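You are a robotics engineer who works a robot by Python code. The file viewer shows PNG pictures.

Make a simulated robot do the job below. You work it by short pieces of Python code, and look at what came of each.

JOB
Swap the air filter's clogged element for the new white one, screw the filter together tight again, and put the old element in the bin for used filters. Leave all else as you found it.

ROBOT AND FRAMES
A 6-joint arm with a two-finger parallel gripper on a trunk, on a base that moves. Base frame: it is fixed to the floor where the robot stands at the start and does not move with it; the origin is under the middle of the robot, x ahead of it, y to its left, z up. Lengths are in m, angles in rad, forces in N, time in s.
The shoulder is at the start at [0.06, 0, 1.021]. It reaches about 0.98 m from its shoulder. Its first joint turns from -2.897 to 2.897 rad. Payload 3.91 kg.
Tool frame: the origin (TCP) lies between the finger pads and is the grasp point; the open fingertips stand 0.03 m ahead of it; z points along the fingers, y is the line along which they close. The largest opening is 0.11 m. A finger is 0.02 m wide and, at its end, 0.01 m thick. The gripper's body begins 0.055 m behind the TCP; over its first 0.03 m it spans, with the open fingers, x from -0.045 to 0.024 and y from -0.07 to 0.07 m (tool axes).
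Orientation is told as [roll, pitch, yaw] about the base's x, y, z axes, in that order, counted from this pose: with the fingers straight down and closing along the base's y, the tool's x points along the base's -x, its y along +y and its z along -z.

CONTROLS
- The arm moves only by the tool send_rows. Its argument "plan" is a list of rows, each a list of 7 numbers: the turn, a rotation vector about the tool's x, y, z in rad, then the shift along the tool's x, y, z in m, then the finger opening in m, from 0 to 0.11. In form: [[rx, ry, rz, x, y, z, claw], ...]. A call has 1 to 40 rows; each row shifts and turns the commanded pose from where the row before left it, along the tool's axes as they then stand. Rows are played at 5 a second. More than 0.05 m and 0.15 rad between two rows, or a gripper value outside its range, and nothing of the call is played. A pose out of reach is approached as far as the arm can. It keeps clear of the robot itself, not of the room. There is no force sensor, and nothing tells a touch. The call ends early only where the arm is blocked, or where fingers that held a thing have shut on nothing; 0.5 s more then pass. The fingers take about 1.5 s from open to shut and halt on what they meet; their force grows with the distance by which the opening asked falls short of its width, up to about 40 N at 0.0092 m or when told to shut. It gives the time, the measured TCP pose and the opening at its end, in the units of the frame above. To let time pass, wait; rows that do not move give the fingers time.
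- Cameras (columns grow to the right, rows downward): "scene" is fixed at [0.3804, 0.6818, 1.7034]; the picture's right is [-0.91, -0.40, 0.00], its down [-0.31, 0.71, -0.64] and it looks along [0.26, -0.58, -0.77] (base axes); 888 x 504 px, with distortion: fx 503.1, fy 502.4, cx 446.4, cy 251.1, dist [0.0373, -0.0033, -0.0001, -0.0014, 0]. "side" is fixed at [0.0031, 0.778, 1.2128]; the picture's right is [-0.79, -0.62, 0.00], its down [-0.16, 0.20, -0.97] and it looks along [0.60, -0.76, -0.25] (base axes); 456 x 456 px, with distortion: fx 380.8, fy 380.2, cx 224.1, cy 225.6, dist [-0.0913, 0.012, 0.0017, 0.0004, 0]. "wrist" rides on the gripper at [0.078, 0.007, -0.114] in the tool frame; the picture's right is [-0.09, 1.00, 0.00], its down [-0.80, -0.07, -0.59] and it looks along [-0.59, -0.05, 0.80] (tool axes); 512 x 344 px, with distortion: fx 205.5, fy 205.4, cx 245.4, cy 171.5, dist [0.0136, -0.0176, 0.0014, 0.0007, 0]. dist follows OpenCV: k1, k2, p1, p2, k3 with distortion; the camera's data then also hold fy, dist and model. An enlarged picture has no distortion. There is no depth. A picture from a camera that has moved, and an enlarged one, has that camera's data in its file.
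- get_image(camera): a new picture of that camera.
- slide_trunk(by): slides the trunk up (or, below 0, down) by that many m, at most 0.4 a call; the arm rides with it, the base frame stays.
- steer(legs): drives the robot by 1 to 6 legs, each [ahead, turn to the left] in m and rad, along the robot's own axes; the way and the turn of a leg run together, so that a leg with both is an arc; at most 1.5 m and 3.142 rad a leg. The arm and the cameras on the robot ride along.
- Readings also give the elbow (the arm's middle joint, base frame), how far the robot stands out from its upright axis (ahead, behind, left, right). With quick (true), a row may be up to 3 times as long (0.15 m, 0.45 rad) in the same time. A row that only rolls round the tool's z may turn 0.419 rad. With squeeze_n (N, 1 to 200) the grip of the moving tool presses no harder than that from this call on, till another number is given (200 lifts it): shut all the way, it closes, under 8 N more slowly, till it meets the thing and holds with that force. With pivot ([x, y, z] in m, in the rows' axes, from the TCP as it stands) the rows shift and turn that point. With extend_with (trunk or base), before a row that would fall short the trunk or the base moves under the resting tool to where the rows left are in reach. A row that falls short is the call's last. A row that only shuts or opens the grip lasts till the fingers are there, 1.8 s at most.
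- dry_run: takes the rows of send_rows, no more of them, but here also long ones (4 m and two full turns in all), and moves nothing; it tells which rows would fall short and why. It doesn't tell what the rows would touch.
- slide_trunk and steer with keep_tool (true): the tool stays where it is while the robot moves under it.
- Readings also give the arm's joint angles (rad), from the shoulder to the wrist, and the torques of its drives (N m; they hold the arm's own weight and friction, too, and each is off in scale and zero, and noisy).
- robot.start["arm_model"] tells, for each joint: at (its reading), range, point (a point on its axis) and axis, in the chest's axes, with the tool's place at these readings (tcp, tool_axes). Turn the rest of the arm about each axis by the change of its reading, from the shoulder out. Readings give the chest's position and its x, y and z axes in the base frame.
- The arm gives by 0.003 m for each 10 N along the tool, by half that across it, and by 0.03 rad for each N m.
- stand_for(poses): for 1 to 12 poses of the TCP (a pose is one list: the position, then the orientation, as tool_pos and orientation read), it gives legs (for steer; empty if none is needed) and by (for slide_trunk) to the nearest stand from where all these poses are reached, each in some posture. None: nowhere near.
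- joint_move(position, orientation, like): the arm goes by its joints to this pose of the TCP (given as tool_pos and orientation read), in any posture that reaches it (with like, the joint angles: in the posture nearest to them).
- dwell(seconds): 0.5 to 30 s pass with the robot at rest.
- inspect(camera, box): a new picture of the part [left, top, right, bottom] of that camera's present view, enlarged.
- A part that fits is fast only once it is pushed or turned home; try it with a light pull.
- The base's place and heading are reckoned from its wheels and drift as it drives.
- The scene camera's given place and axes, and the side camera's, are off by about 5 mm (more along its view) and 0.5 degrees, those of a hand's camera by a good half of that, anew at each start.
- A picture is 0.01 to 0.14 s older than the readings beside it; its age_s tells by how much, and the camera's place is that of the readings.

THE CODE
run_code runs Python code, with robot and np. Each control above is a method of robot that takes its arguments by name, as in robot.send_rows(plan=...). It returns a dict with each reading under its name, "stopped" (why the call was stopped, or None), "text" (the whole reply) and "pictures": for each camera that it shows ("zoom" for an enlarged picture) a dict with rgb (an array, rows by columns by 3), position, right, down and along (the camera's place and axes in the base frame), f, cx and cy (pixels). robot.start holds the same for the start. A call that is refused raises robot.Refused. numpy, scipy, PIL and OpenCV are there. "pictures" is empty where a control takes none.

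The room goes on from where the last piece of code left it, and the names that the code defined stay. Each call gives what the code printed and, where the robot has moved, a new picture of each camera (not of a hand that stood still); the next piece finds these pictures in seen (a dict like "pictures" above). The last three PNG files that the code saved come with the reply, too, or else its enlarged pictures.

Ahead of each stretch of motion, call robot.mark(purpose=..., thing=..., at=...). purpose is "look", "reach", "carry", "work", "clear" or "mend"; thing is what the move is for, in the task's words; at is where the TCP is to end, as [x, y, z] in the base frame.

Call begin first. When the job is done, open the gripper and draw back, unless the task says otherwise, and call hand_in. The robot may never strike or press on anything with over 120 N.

Request:
begin()

```text
The code runs in /workdir/runs/start0.
t: 0.0
tool_pos: [0.2756, -0.2389, 1.202]
orientation: [0.002, 0.0, 0.0]
gripper_width: 0.11
joint angles: [0.836, -0.218, 0.0, 1.927, 0.0, 1.433, -0.836]
joint torques: [-0.29, -5.67, -0.12, -9.26, 0.06, -0.06, 0.11]
elbow: [0.0252, 0.0382, 1.4209]
trunk travel left (down, up): [-0.446, 0.164]
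robot x, y, heading: [-0.0011, -0.0026, 0.002]
stands out: [0.331, 0.26, 0.263, 0.309]
chest position: [-0.0006, -0.0011, 1.0214]
chest axes: [[1.0, 0.0, 0.0], [0.0, 1.0, 0.0], [0.0, 0.0, 1.0]]
at 0 s; pictures: scene, wrist, side
```

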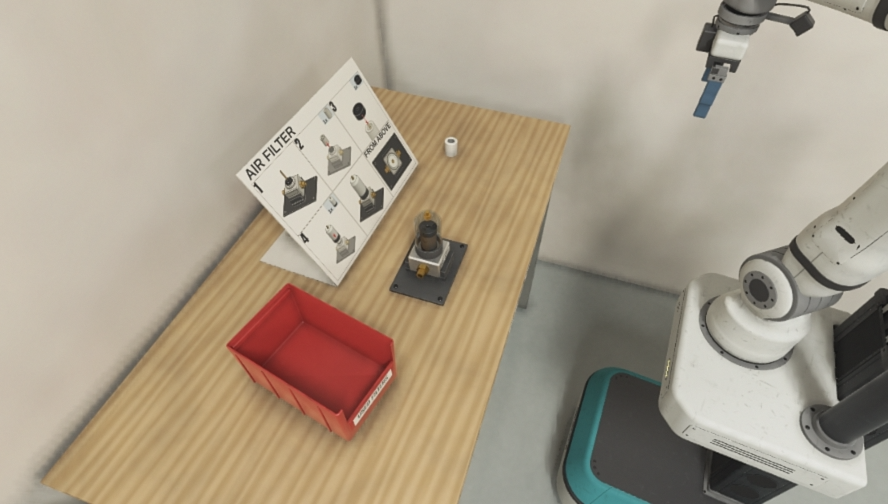

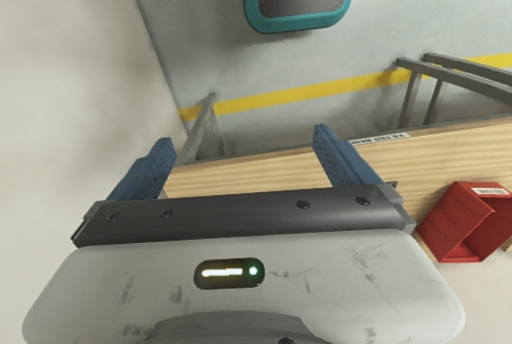

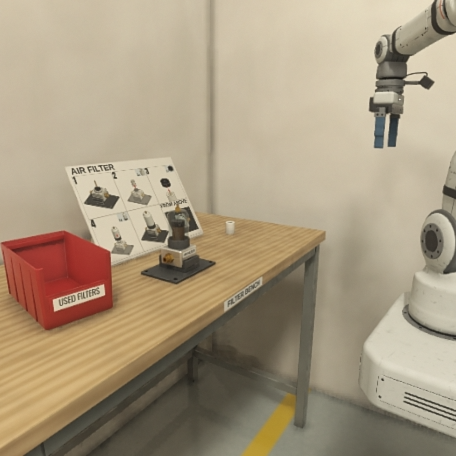

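```python
print(robot.start.keys())
print(robot.start['text'])
print(robot.start['arm_model'])
from PIL import Image
import cv2
def zoom(cam, box, name=None):
    r = robot.inspect(camera=cam, box=box)
    p = r['pictures']['zoom']
    if name: Image.fromarray(p['rgb']).save(name)
    return p
p1=zoom('scene',[230,50,430,290],'a.png')
p2=zoom('scene',[380,195,480,310],'b.png')
p3=zoom('side',[135,195,225,290],'c.png')
print({k:v for k,v in p1.items() if k!='rgb'}, p1['rgb'].shape)
```

```text
dict_keys(['stopped', 'text', 't', 'tool_pos', 'orientation', 'gripper_width', 'joint angles', 'joint torques', 'elbow', 'trunk travel left (down, up)', 'robot x, y, heading', 'stands out', 'chest position', 'chest axes', 'pictures', 'arm_model'])
t: 0.0
tool_pos: [0.2756, -0.2389, 1.202]
orientation: [0.002, 0.0, 0.0]
gripper_width: 0.11
joint angles: [0.836, -0.218, 0.0, 1.927, 0.0, 1.433, -0.836]
joint torques: [-0.29, -5.67, -0.12, -9.26, 0.06, -0.06, 0.11]
elbow: [0.0252, 0.0382, 1.4209]
trunk travel left (down, up): [-0.446, 0.164]
robot x, y, heading: [-0.0011, -0.0026, 0.002]
stands out: [0.331, 0.26, 0.263, 0.309]
chest position: [-0.0006, -0.0011, 1.0214]
chest axes: [[1.0, 0.0, 0.0], [0.0, 1.0, 0.0], [0.0, 0.0, 1.0]]
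{'at': [0.83531, -0.21817, 0.0, 1.92719, 0.0, 1.43274, -0.83549], 'range': [[-2.86234, 2.86234], [-1.46608, 2.05949], [0.0, 0.0], [0.03491, 2.56563], [-2.86234, 2.86234], [-2.00713, 2.00713], [-3.00197, 3.00197]], 'point': [[0.06, 0.0, -0.1598], [0.06, 0.0, 0.0002], [0.0426, 0.0193, 0.1173], [0.0267, 0.0368, 0.3988], [0.1088, -0.054, 0.42], [0.276, -0.2388, 0.3854], [0.276, -0.2388, 0.3154]], 'axis': [[0.0, 0.0, -1.0], [0.7416, 0.6709, 0.0], [0.0, 0.0, 0.0], [0.7416, 0.6709, 0.0], [0.6645, -0.7345, -0.1376], [0.7416, 0.6709, -0.0001], [-0.0001, 0.0, -1.0]], 'slides': [False, False, False, False, False, False, False], 'tcp': [0.276, -0.2388, 0.1804], 'tool_axes': [[-1.0, 0.0, 0.0001], [0.0, 1.0, 0.0], [-0.0001, 0.0, -1.0]]}
{'position': array([0.3804, 0.6818, 1.7034]), 'right': array([-0.9146, -0.4044,  0.    ]), 'down': array([-0.3121,  0.7059, -0.6358]), 'along': array([ 0.2571, -0.5815, -0.7718]), 'f': 1061.8, 'cx': 687.4, 'cy': 422.4, 'age_s': 0.11} (505, 888, 3)
at 0 s; pictures: a.png, b.png, c.png
```

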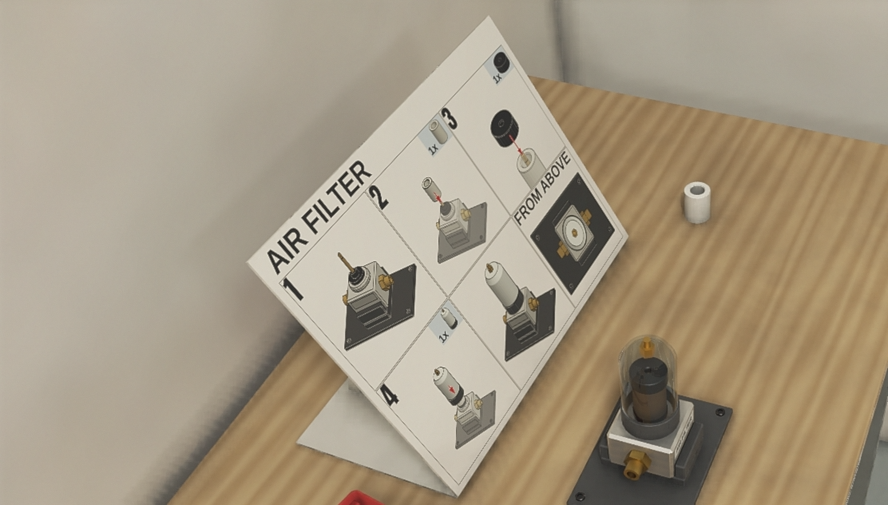

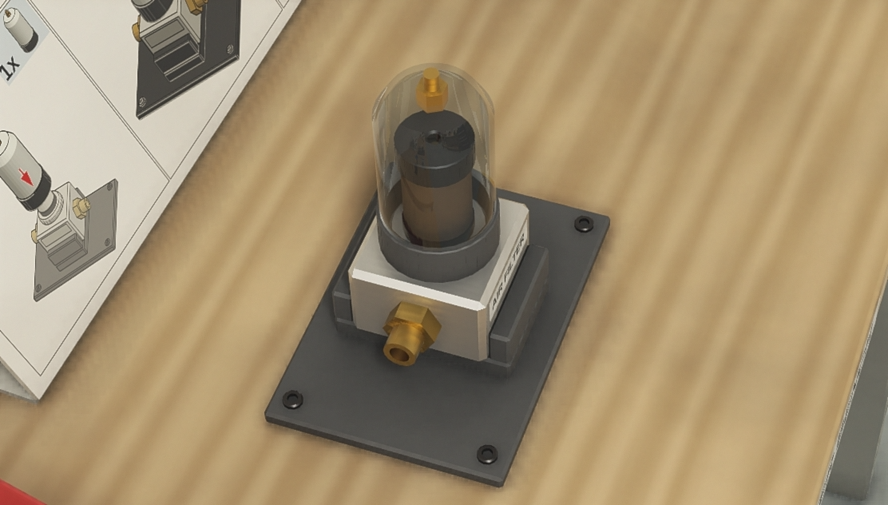

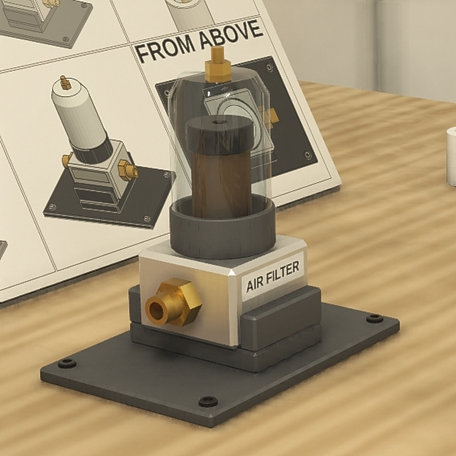

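```python
q1=zoom('side',[60,150,205,270],'a.png')
q2=zoom('scene',[310,60,400,175],'b.png')
q3=zoom('scene',[270,160,400,275],'c.png')
```

```text
at 0 s; pictures: a.png, b.png, c.png
```

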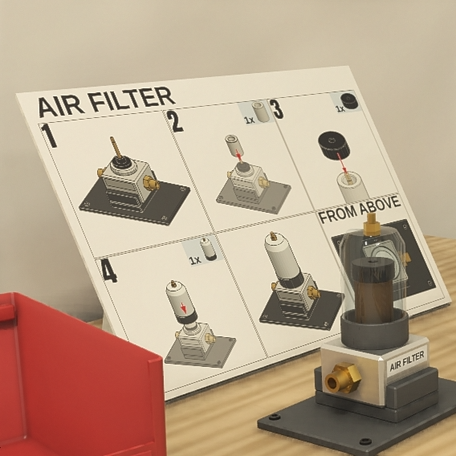

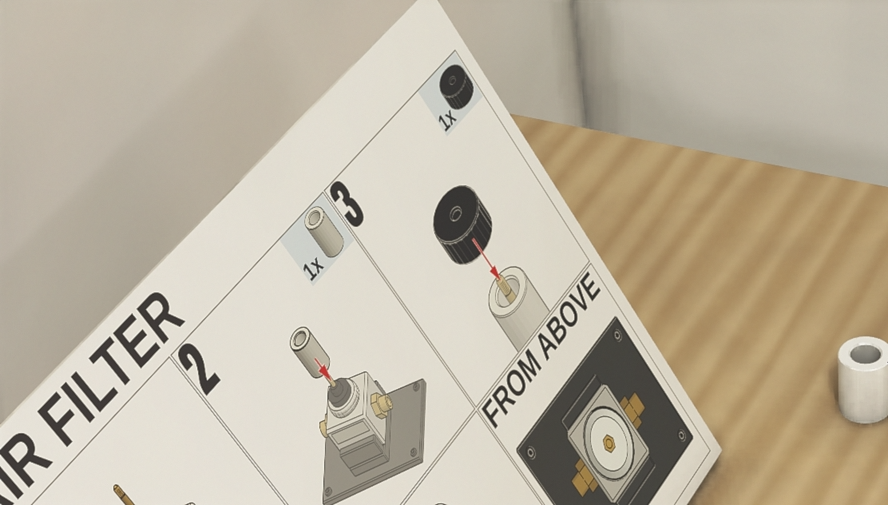

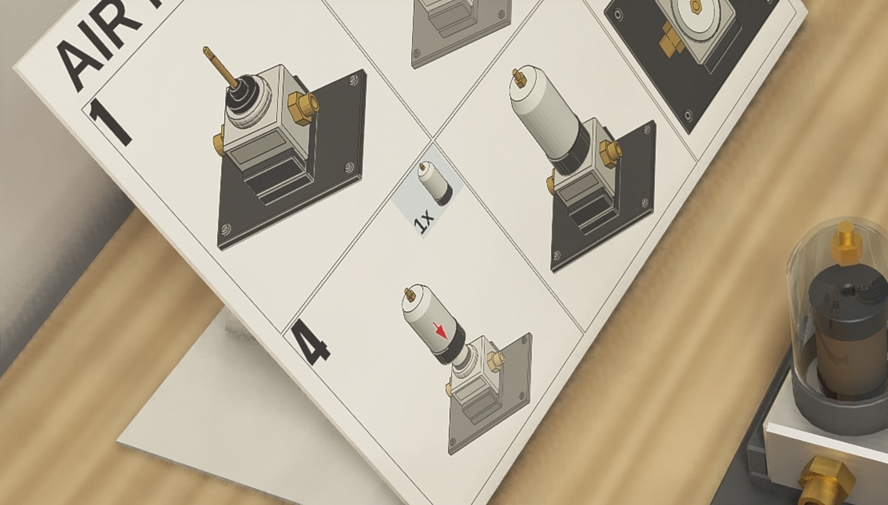

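```python
def ray(p,u,v):
    d = np.array(p['along'])+ np.array(p['right'])*(u-p['cx'])/p['f'] + np.array(p['down'])*(v-p['cy'])/p.get('fy',p['f'])
    return np.array(p['position']), d/np.linalg.norm(d)
def tri(*rs):
    A=np.zeros((3,3));b=np.zeros(3)
    for o,d in rs:
        M=np.eye(3)-np.outer(d,d);A+=M;b+=M@o
    x=np.linalg.solve(A,b)
    return x,[np.linalg.norm(np.cross(x-o,d)) for o,d in rs]
def proj(p,X):
    d=np.array(X)-p['position']
    z=d@p['along']
    return np.array([p['cx']+p['f']*(d@p['right'])/z, p['cy']+p.get('fy',p['f'])*(d@p['down'])/z])
def onz(p,u,v,z):
    o,d=ray(p,u,v);return o+d*(z-o[2])/d[2]
def up(p,name,k=2,box=None):
    im=Image.fromarray(p['rgb'])
    if box: im=im.crop(box)
    im=im.resize((int(im.width*k),int(im.height*k)),Image.LANCZOS); im.save(name)
zs=zoom('scene',[392,205,470,289]); up(zs,'a.png',2,(200,0,700,505))
zd=zoom('side',[140,200,220,285]); up(zd,'b.png',2)
zn=zoom('side',[80,160,130,215]); up(zn,'c.png',2)
for p in (zs,zd): print({k:v for k,v in p.items() if k!='rgb'}, p['rgb'].shape)
```

```text
{'position': array([0.3804, 0.6818, 1.7034]), 'right': array([-0.9146, -0.4044,  0.    ]), 'down': array([-0.3121,  0.7059, -0.6358]), 'along': array([ 0.2571, -0.5815, -0.7718]), 'f': 3017.9, 'cx': 536.2, 'cy': 276.7, 'age_s': 0.11} (505, 888, 3)
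{'position': array([0.0031, 0.778 , 1.2128]), 'right': array([-0.7852, -0.6192,  0.    ]), 'down': array([-0.157 ,  0.199 , -0.9673]), 'along': array([ 0.599 , -0.7596, -0.2535]), 'f': 2027.4, 'cx': 464.3, 'cy': 137.5, 'age_s': 0.104} (456, 456, 3)
at 0 s; pictures: a.png, b.png, c.png
```

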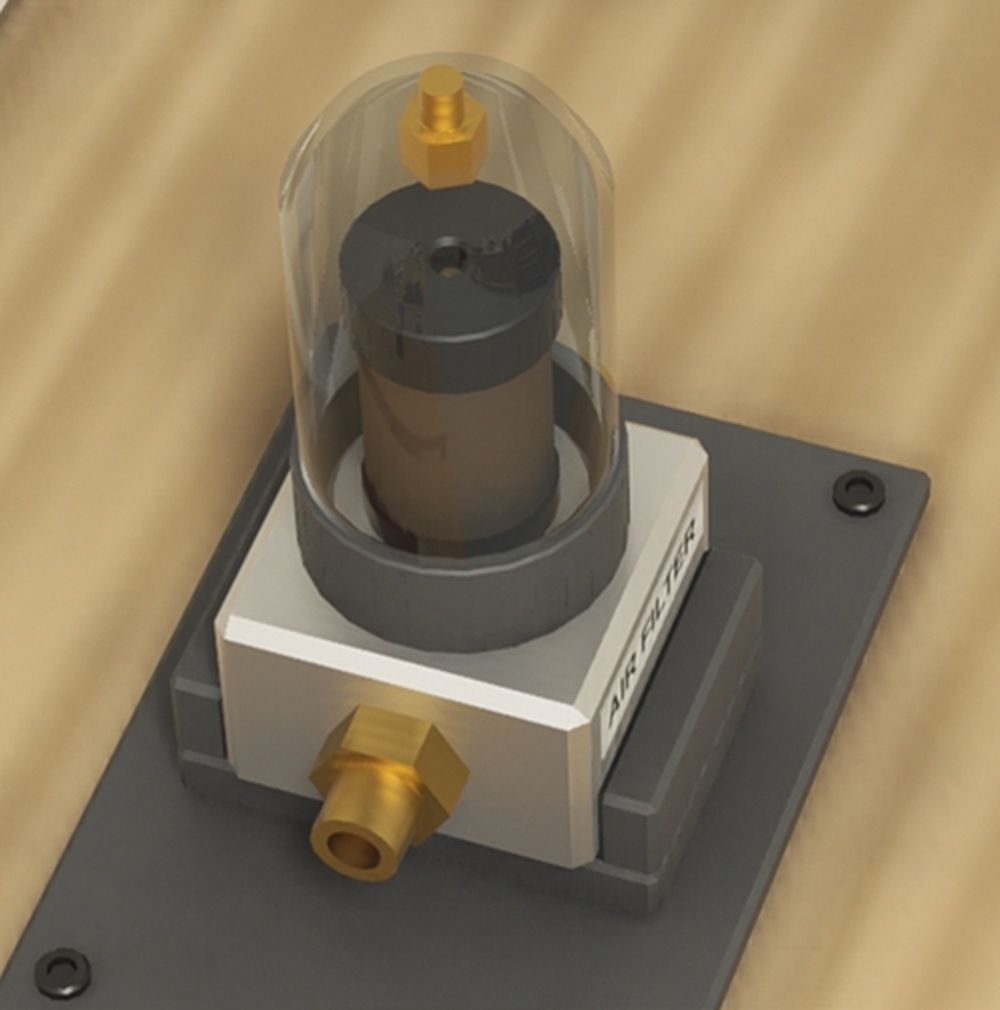

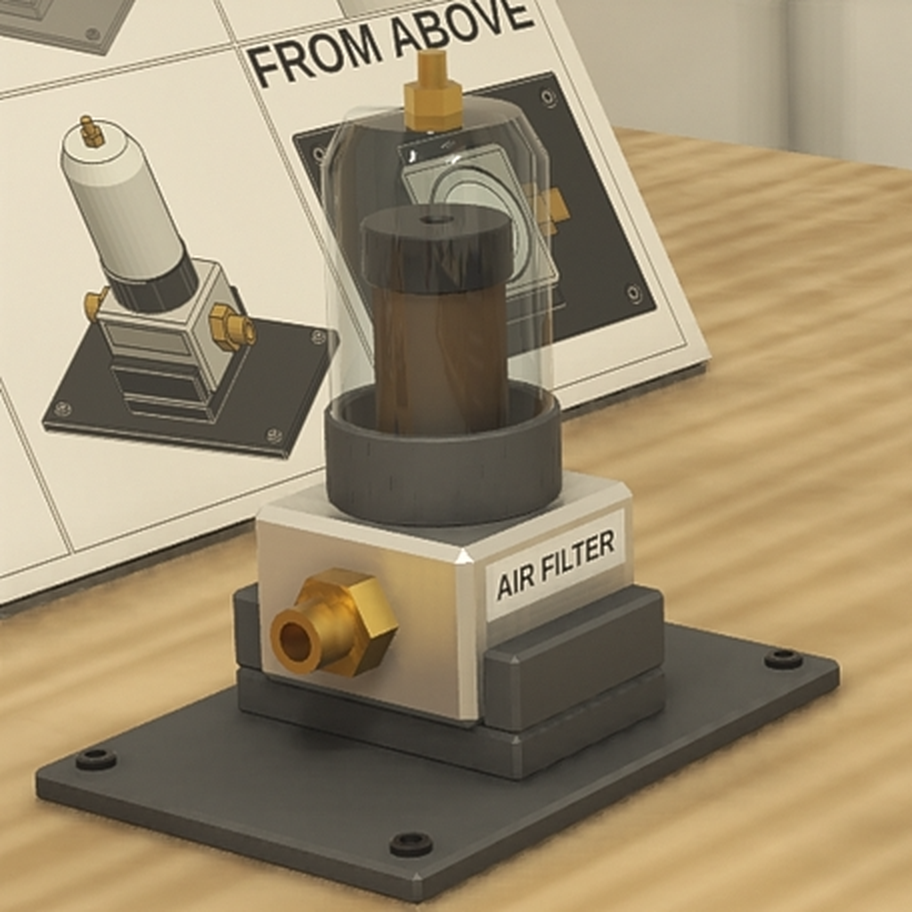

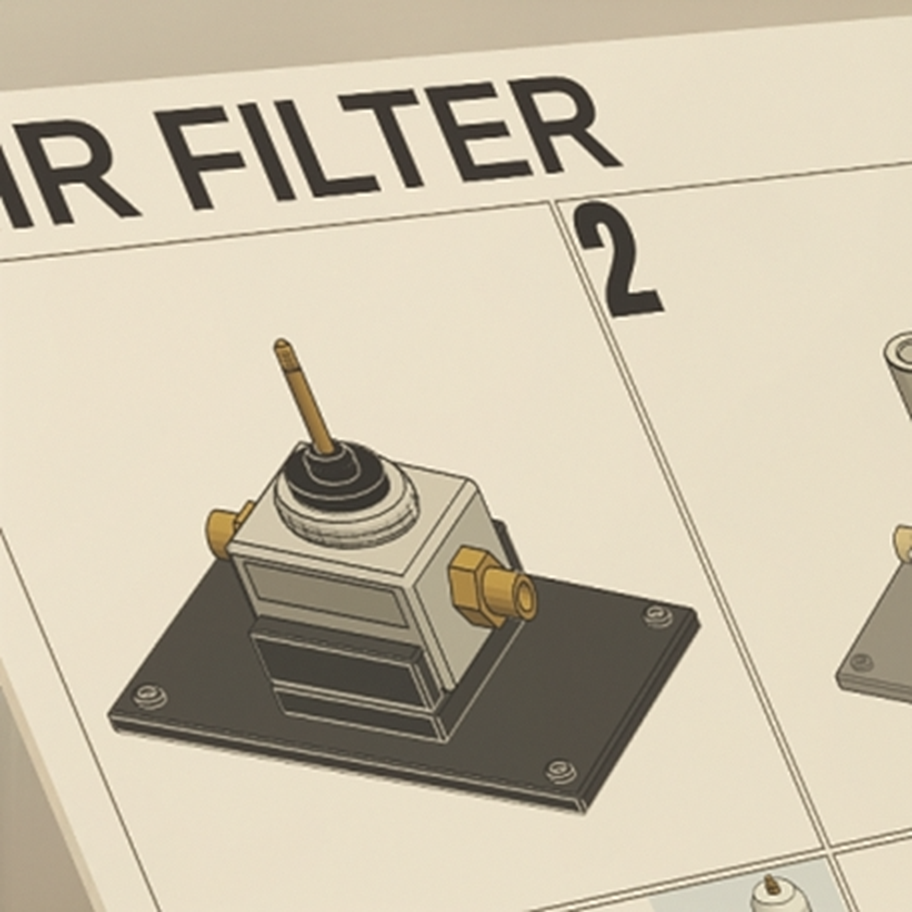

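```python
S=lambda x,y: ray(zs,200+(x+.5)/2-.5,(y+.5)/2-.5)
D=lambda x,y: ray(zd,(x+.5)/2-.5,(y+.5)/2-.5)
feat={'nipple':((441,80),(431,51)),'nuthole':((450,256),(436,218)),'screwR':((859,489),(783,655)),'screwL':((62,969),(96,755)),'port':((352,850),(293,641)),'corner':((578,718),(463,555))}
np.set_printoptions(precision=4,suppress=True)
for k,(a,b) in feat.items():
    print(k,*tri(S(*a),D(*b)))
es=zoom('scene',[425,122,478,172]); up(es,'a.png',2,(200,0,700,505))
ed=zoom('side',[200,198,260,258]); up(ed,'b.png',2)
zn=zoom('side',[150,163,185,200]); up(zn,'c.png',2)
for p in (es,ed): print({k:v for k,v in p.items() if k!='rgb'}, p['rgb'].shape)
```

```text
nipple [0.6825 0.1002 1.0209] [np.float64(0.005816557055034247), np.float64(0.005816557055033947)]
nuthole [0.6825 0.1001 0.9798] [np.float64(0.006010525279823452), np.float64(0.00601052527982351)]
screwR [0.6413 0.0204 0.8545] [np.float64(0.006259289163691425), np.float64(0.006259289163691439)]
screwL [0.7248 0.1768 0.855 ] [np.float64(0.007111437941289479), np.float64(0.007111437941289759)]
port [0.6782 0.1549 0.8882] [np.float64(0.00666340514703972), np.float64(0.006663405147039707)]
corner [0.6483 0.128  0.9087] [np.float64(0.00631632480057109), np.float64(0.006316324800571036)]
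{'position': array([0.3804, 0.6818, 1.7034]), 'right': array([-0.9146, -0.4044,  0.    ]), 'down': array([-0.3121,  0.7059, -0.6358]), 'along': array([ 0.2571, -0.5815, -0.7718]), 'f': 5087.9, 'cx': 392.2, 'cy': 1304.5, 'age_s': 0.11} (505, 888, 3)
{'position': array([0.0031, 0.778 , 1.2128]), 'right': array([-0.7852, -0.6192,  0.    ]), 'down': array([-0.157 ,  0.199 , -0.9673]), 'along': array([ 0.599 , -0.7596, -0.2535]), 'f': 2887.0, 'cx': 182.9, 'cy': 209.9, 'age_s': 0.104} (456, 456, 3)
at 0 s; pictures: a.png, b.png, c.png
```

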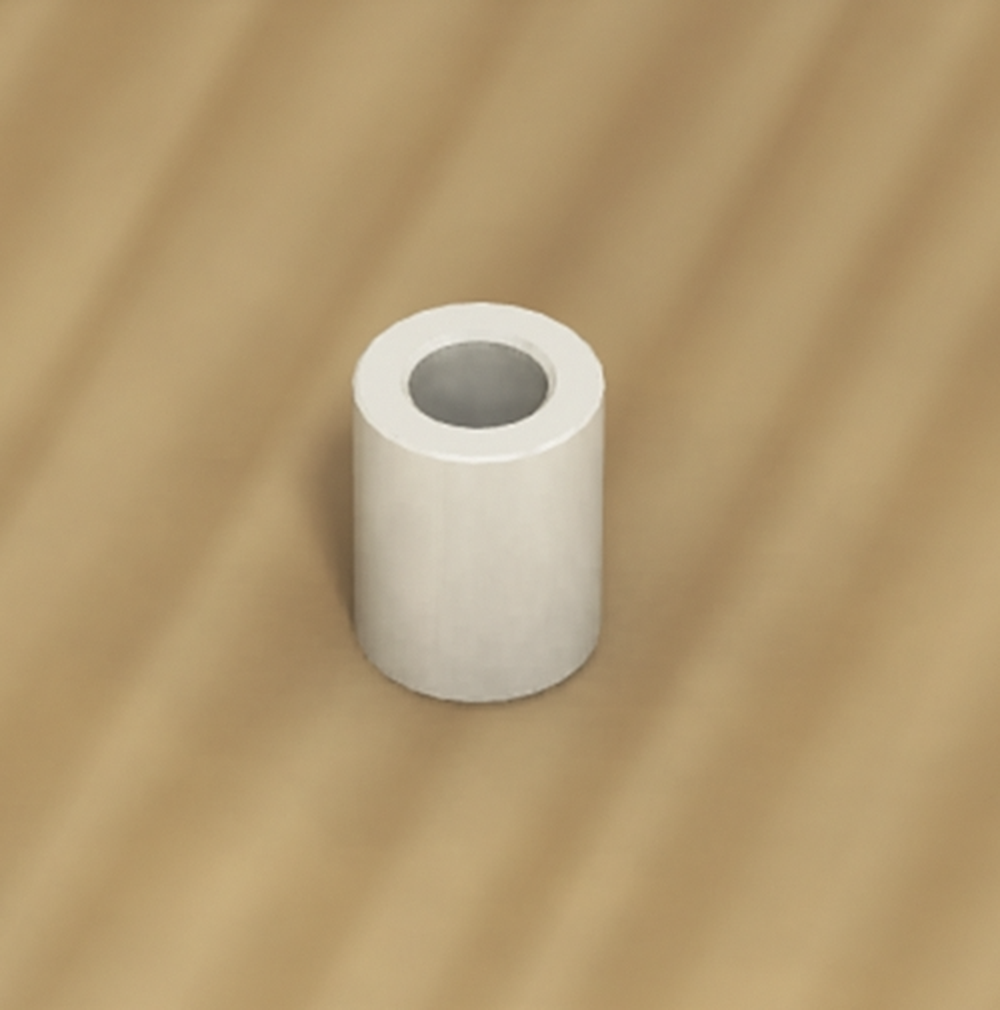

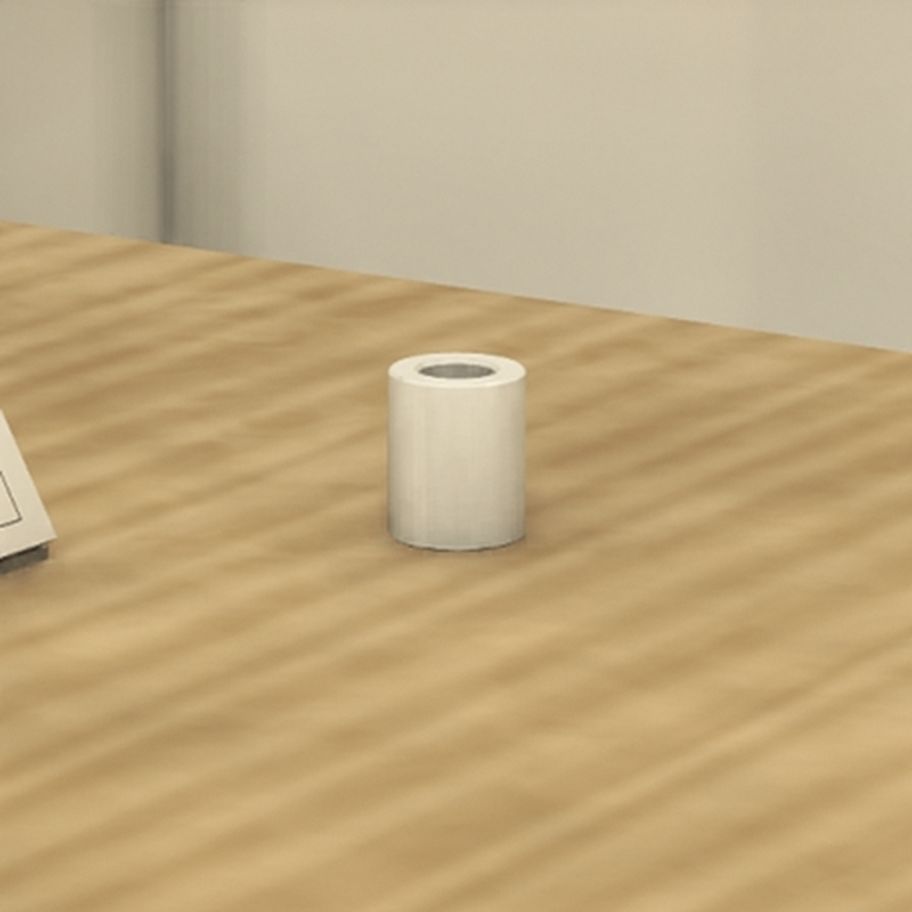

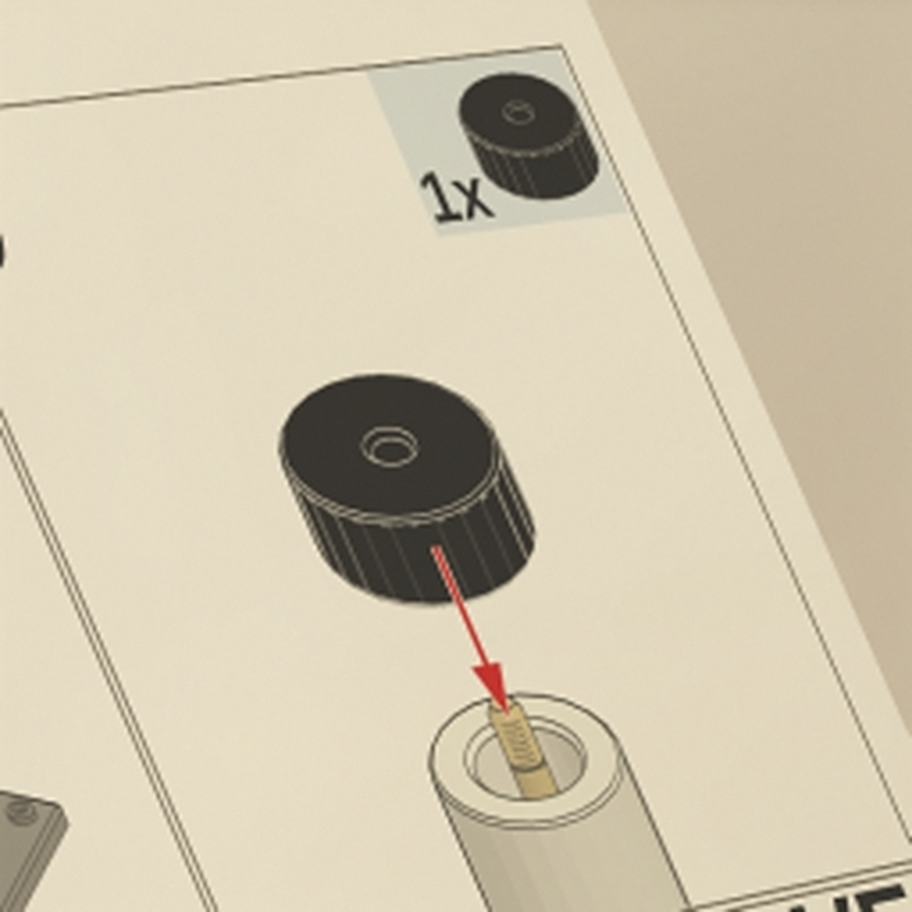

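```python
ES=lambda x,y: ray(es,200+(x+.5)/2-.5,(y+.5)/2-.5)
ED=lambda x,y: ray(ed,(x+.5)/2-.5,(y+.5)/2-.5)
print('new top',*tri(ES(479,381),ED(457,370)))
P0=robot.start['pictures']
print({k:v for k,v in P0['scene'].items() if k!='rgb'})
print({k:v for k,v in P0['wrist'].items() if k!='rgb'})
def rayd(p,u,v):
    K=np.array([[p['f'],0,p['cx']],[0,p.get('fy',p['f']),p['cy']],[0,0,1]])
    x,y=cv2.undistortPoints(np.array([[[u,v]]],float),K,np.array(p.get('dist',[0]*5),float))[0,0]
    d=p['along']+x*p['right']+y*p['down']
    return np.array(p['position']),d/np.linalg.norm(d)
for k,a,b in [('sheetTL',(237,175),(65,167)),('sheetTR',(352,58),(171,156)),('sheetBR',(418,163),(203,234)),('tablecorner',(570,125),(325,231)),('binBackL',(228,346),(1,243)),('binBackR',(290,284),(65,231)),('binFrontR',(394,340),(110,251)),('binFrontL',(343,413),(41,270))]:
    print(k,*tri(rayd(P0['scene'],*a),rayd(P0['side'],*b)))
gs0=zoom('scene',[670,55,750,130]); up(gs0,'a.png',2,(200,0,700,505))
gd0=zoom('side',[355,90,420,155]); up(gd0,'b.png',2)
up(P0['wrist'],'c.png',2)
```

```text
new top [ 0.794  -0.2691  0.8841] [np.float64(0.00667360701186775), np.float64(0.006673607011867729)]
{'position': array([0.3804, 0.6818, 1.7034]), 'right': array([-0.9146, -0.4044,  0.    ]), 'down': array([-0.3121,  0.7059, -0.6358]), 'along': array([ 0.2571, -0.5815, -0.7718]), 'f': 503.1, 'cx': 446.4, 'cy': 251.1, 'fy': 502.4, 'dist': array([ 0.0373, -0.0033, -0.0001, -0.0014,  0.    ]), 'model': 'radial', 'age_s': 0.11}
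{'position': array([ 0.1981, -0.2317,  1.3156]), 'right': array([ 0.0872,  0.9962, -0.0003]), 'down': array([ 0.8003, -0.0699,  0.5956]), 'along': array([ 0.5933, -0.0521, -0.8033]), 'f': 205.5, 'cx': 245.4, 'cy': 171.5, 'fy': 205.4, 'dist': array([ 0.0136, -0.0176,  0.0014,  0.0007,  0.    ]), 'model': 'radial', 'age_s': 0.117}
sheetTL [0.979  0.2331 1.111 ] [np.float64(0.007248484827885823), np.float64(0.007248484827885663)]
sheetTR [ 0.9907 -0.1773  1.1134] [np.float64(0.004646925797787412), np.float64(0.0046469257977875735)]
sheetBR [ 0.8545 -0.1937  0.8475] [np.float64(0.008118429037165234), np.float64(0.008118429037165338)]
tablecorner [ 0.5408 -0.5154  0.842 ] [np.float64(0.006423859436399801), np.float64(0.006423859436400146)]
binBackL [0.8696 0.4638 0.9703] [np.float64(0.008963231256155136), np.float64(0.008963231256155193)]
binBackR [0.8517 0.3191 0.9696] [np.float64(0.007734737953110242), np.float64(0.007734737953110468)]
binFrontR [0.6292 0.3455 0.9717] [np.float64(0.007371080137679405), np.float64(0.007371080137679378)]
binFrontL [0.6417 0.4843 0.9692] [np.float64(0.008125487796862216), np.float64(0.008125487796862365)]
at 0 s; pictures: a.png, b.png, c.png
```

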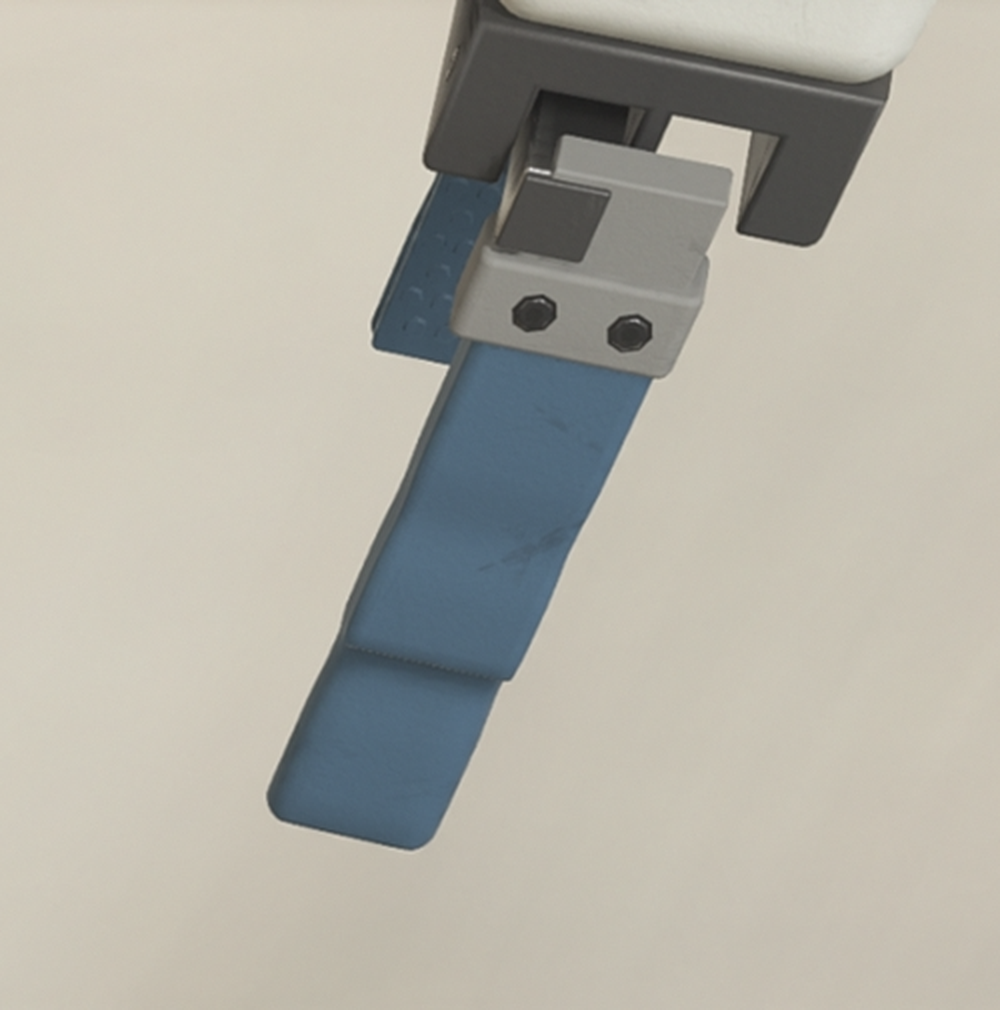

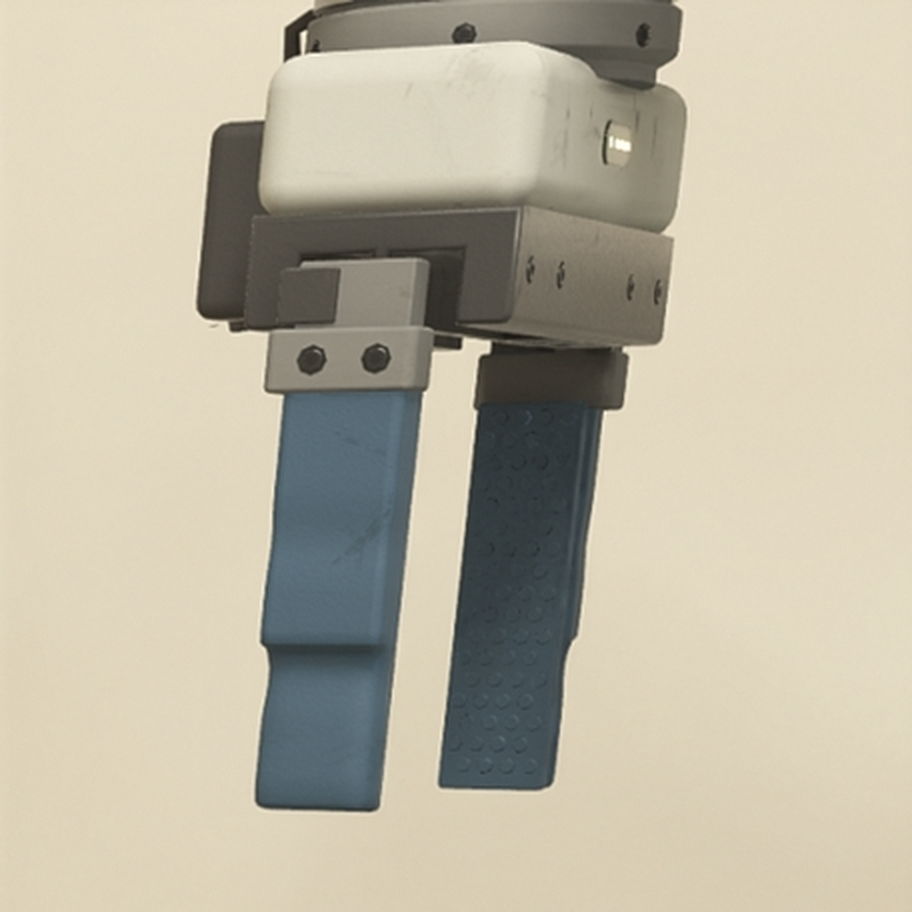

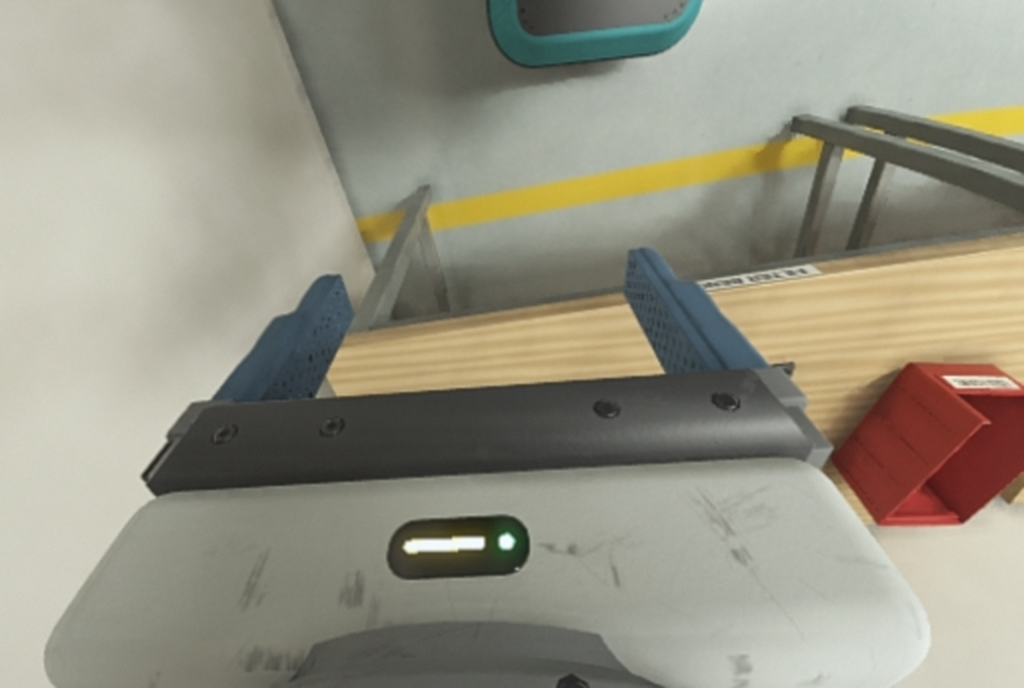

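```python
from scipy.spatial.transform import Rotation as Rot
from scipy.optimize import least_squares
AM=robot.start['arm_model']
def fk(q):
    T=np.eye(4)
    for i in range(7):
        ax=np.array(AM['axis'][i]);
        if np.linalg.norm(ax)<.5: continue
        R=Rot.from_rotvec(ax/np.linalg.norm(ax)*(q[i]-AM['at'][i])).as_matrix();p=np.array(AM['point'][i])
        M=np.eye(4);M[:3,:3]=R;M[:3,3]=p-R@p;T=T@M
    return T[:3,:3]@np.array(AM['tcp'])+T[:3,3], T[:3,:3]@np.array(AM['tool_axes']).T
R0=np.diag([-1.,1,-1])
def Rtool(o): return Rot.from_euler('xyz',o).as_matrix()@R0
def ik(p,o,chest,q0=None):
    q0=np.array(AM['at']) if q0 is None else np.array(q0)
    def f(q):
        a,R=fk(q);return np.r_[a+chest-p,0.3*Rot.from_matrix(R@Rtool(o).T).as_rotvec(),1e-4*(q-q0)]
    s=least_squares(f,q0);return s.x,np.linalg.norm(s.fun[:6])
poses=[[0.6825,0.10,0.975,0,0,0],[0.6825,0.10,1.12,0,0,0],[0.794,-0.269,0.885,0,0,0],[0.794,-0.269,0.98,0,0,0],[0.72,0.41,1.0,0,0,0],[0.72,0.41,1.07,0,0,0]]
for ps in poses:
    print(ps, ik(np.array(ps[:3]),ps[3:],np.array([0,0,1.0214])))
print(robot.stand_for(poses=poses)['text'])
print(np.linalg.norm(np.subtract(AM['point'][3],AM['point'][1])),np.linalg.norm(np.subtract(AM['point'][5],AM['point'][3])))
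# finger check
tp=np.array(robot.start['tool_pos']);Rt=Rtool(robot.start['orientation'])
for nm,pt in [('near outer -x',[-0.01,0.065,0.03]),('near outer +x',[0.01,0.065,0.03]),('far inner -x',[-0.01,-0.055,0.03]),('far inner +x',[0.01,-0.055,0.03])]:
    X=tp+Rt@pt
    print(nm,(proj(gs0,X)-[200,0]+.5)*2-.5,(proj(gd0,X)+.5)*2-.5)
```

```text
[0.6825, 0.1, 0.975, 0, 0, 0] (array([-0.1594,  0.6819,  0.    ,  1.3431,  0.0001,  1.1167,  0.1592]), np.float64(9.413858474972697e-08))
[0.6825, 0.1, 1.12, 0, 0, 0] (array([-0.1594,  0.6052,  0.    ,  1.0784,  0.0001,  1.4581,  0.1592]), np.float64(1.0615714906882032e-07))
[0.794, -0.269, 0.885, 0, 0, 0] (array([ 0.3512,  1.3889,  0.    ,  0.1965,  0.0001,  1.539 , -0.3514]), np.float64(0.00922646108350907))
[0.794, -0.269, 0.98, 0, 0, 0] (array([ 0.3512,  1.2686,  0.    ,  0.1965,  0.0001,  1.6379, -0.3514]), np.float64(0.020816347532335026))
[0.72, 0.41, 1.0, 0, 0, 0] (array([-0.556 ,  1.2426, -0.    ,  0.1965,  0.0001,  1.6644,  0.5558]), np.float64(0.02060117714560374))
[0.72, 0.41, 1.07, 0, 0, 0] (array([-0.556 ,  1.1565, -0.    ,  0.1965,  0.0001,  1.7215,  0.5558]), np.float64(0.03654058730587651))
legs: [[0.225, 0.0]]
by: 0.1
0.40167784355127184 0.3718674629488307
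near outer -x [296.0782 804.5866] [288.2311 773.4083]
near outer +x [457.5536 842.3294] [401.9011 776.4968]
far inner -x [397.9252 334.1968] [472.1275 753.6192]
far inner +x [548.0361 366.6029] [577.4809 756.1793]
at 0 s; pictures: scene, wrist, side
```

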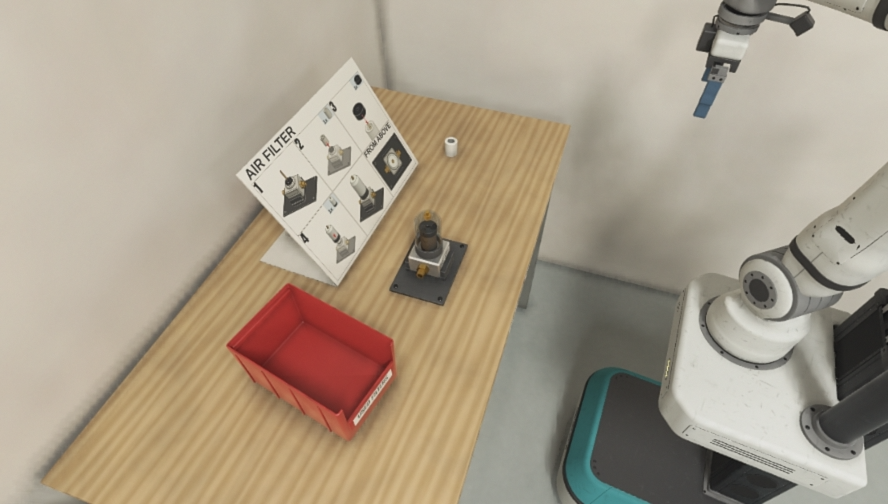

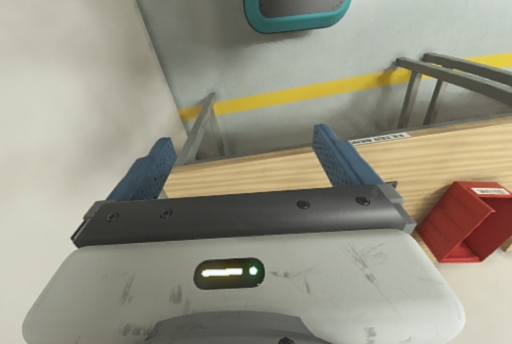

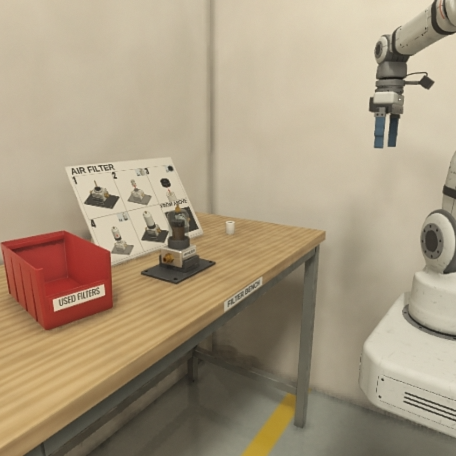

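```python
def onzd(p,u,v,z):
    o,d=rayd(p,u,v);return o+d*(z-o[2])/d[2]
print('edge',onzd(P0['scene'],460,500,0.842),onzd(P0['scene'],520,300,0.842),'chest',tri(rayd(P0['scene'],660,405),rayd(P0['side'],364,348))[0],'base',onzd(P0['scene'],565,460,0.25))
for ps in poses:
    print(ps, ik(np.array(ps[:3]),ps[3:],np.array([0.19,0,1.0214])))
robot.mark(purpose='reach',thing="air filter's bowl",at=[0.6825,0.10,0.98])
r=robot.steer(legs=[[0.19,0.0]])
print(r['text'])
```

```text
edge [0.4432 0.4865 0.842 ] [0.4765 0.0908 0.842 ] chest [0.1723 0.1957 0.8455] base [0.2595 0.1409 0.25  ]
[0.6825, 0.1, 0.975, 0, 0, 0] (array([-0.2274,  0.2673, -0.    ,  2.0297,  0.0001,  0.8447,  0.2272]), np.float64(9.263279367475502e-08))
[0.6825, 0.1, 1.12, 0, 0, 0] (array([-0.2274,  0.1138,  0.    ,  1.8026,  0.0001,  1.2253,  0.2272]), np.float64(7.582708156318236e-08))
[0.794, -0.269, 0.885, 0, 0, 0] (array([ 0.4591,  0.7328, -0.    ,  1.5193,  0.0001,  0.8896, -0.4593]), np.float64(4.272883358238228e-08))
[0.794, -0.269, 0.98, 0, 0, 0] (array([ 0.4591,  0.6182, -0.    ,  1.4424,  0.0001,  1.0811, -0.4593]), np.float64(4.556903996024942e-08))
[0.72, 0.41, 1.0, 0, 0, 0] (array([-0.7175,  0.6421,  0.    ,  1.343 ,  0.0001,  1.1566,  0.7173]), np.float64(1.0364477361721328e-07))
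[0.72, 0.41, 1.07, 0, 0, 0] (array([-0.7175,  0.5969, -0.    ,  1.2274,  0.0001,  1.3173,  0.7173]), np.float64(1.0796965950649929e-07))
t: 1.8
tool_pos: [0.4657, -0.239, 1.2021]
orientation: [0.002, 0.0, 0.002]
gripper_width: 0.11
joint angles: [0.834, -0.218, 0.0, 1.927, 0.0, 1.433, -0.834]
joint torques: [-0.13, -5.9, -0.35, -8.88, 0.18, -0.14, 0.08]
elbow: [0.2159, 0.0362, 1.4203]
trunk travel left (down, up): [-0.446, 0.164]
robot x, y, heading: [0.1908, 0.001, 0.001]
stands out: [0.33, 0.26, 0.263, 0.309]
chest position: [0.1891, 0.0005, 1.0211]
chest axes: [[1.0, 0.001, 0.0005], [-0.001, 1.0, 0.0], [-0.0005, 0.0, 1.0]]
at 2 s; pictures: scene, wrist, side
```

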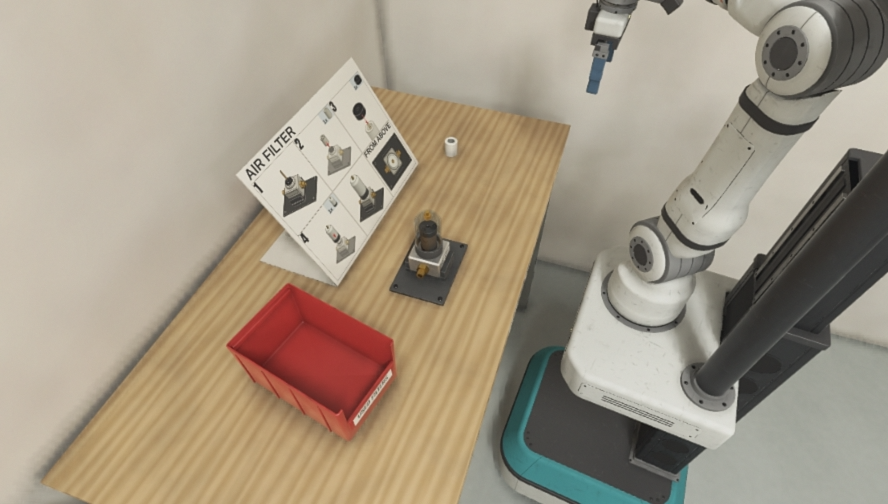

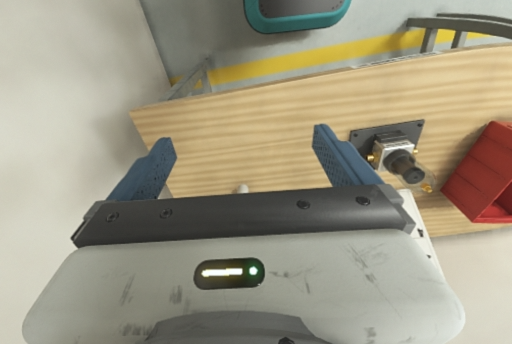

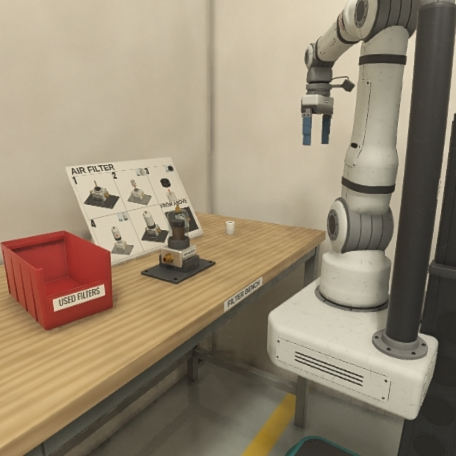

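```python
POSE={}
def keep(name,r): POSE[name]=dict(p=np.array(r['tool_pos']),R=Rtool(r['orientation']),q=np.array(r['joint angles']),tau=np.array(r['joint torques']),w=r['gripper_width'],chest=np.array(r['chest position']))
keep('p0',robot.start);keep('p1',r)
Z={}
def zz(name,cam,box,file=None,k=2,crop=None):
    p=zoom(cam,[int(round(b)) for b in box]);p['cam']=cam
    if cam=='scene' and crop is None: crop=(192,0,697,505)
    p['k']=k;p['off']=np.array(crop[:2] if crop else (0,0),float);Z[name]=p
    if file: up(p,file,k,crop)
    return p
def px(p,x,y): return p['off']+(np.array([x,y])+.5)/p['k']-.5
def unpx(p,uv): return (uv-p['off']+.5)*p['k']-.5
for n,p,c,o in [('zs',zs,'scene',200),('zd',zd,'side',0),('es',es,'scene',200),('ed',ed,'side',0),('gs0',gs0,'scene',200),('gd0',gd0,'side',0)]:
    p['cam']=c;p['k']=2;p['off']=np.array([o,0.]);Z[n]=p
zz('w1','wrist',[340,112,450,200],'a.png')
zz('gs1','scene',[560,20,640,100],'b.png')
zz('gd1','side',[285,88,350,153],'c.png')
print({k:v for k,v in Z['w1'].items() if k!='rgb'})
```

```text
{'position': array([ 0.3858, -0.2337,  1.3163]), 'right': array([0.0877, 0.9961, 0.0012]), 'down': array([ 0.8011, -0.0713,  0.5944]), 'along': array([ 0.5921, -0.0512, -0.8042]), 'f': 802.4, 'cx': -329.6, 'cy': 234.7, 'age_s': 0.109, 'cam': 'wrist', 'k': 2, 'off': array([0., 0.])}
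at 2 s; pictures: a.png, b.png, c.png
```

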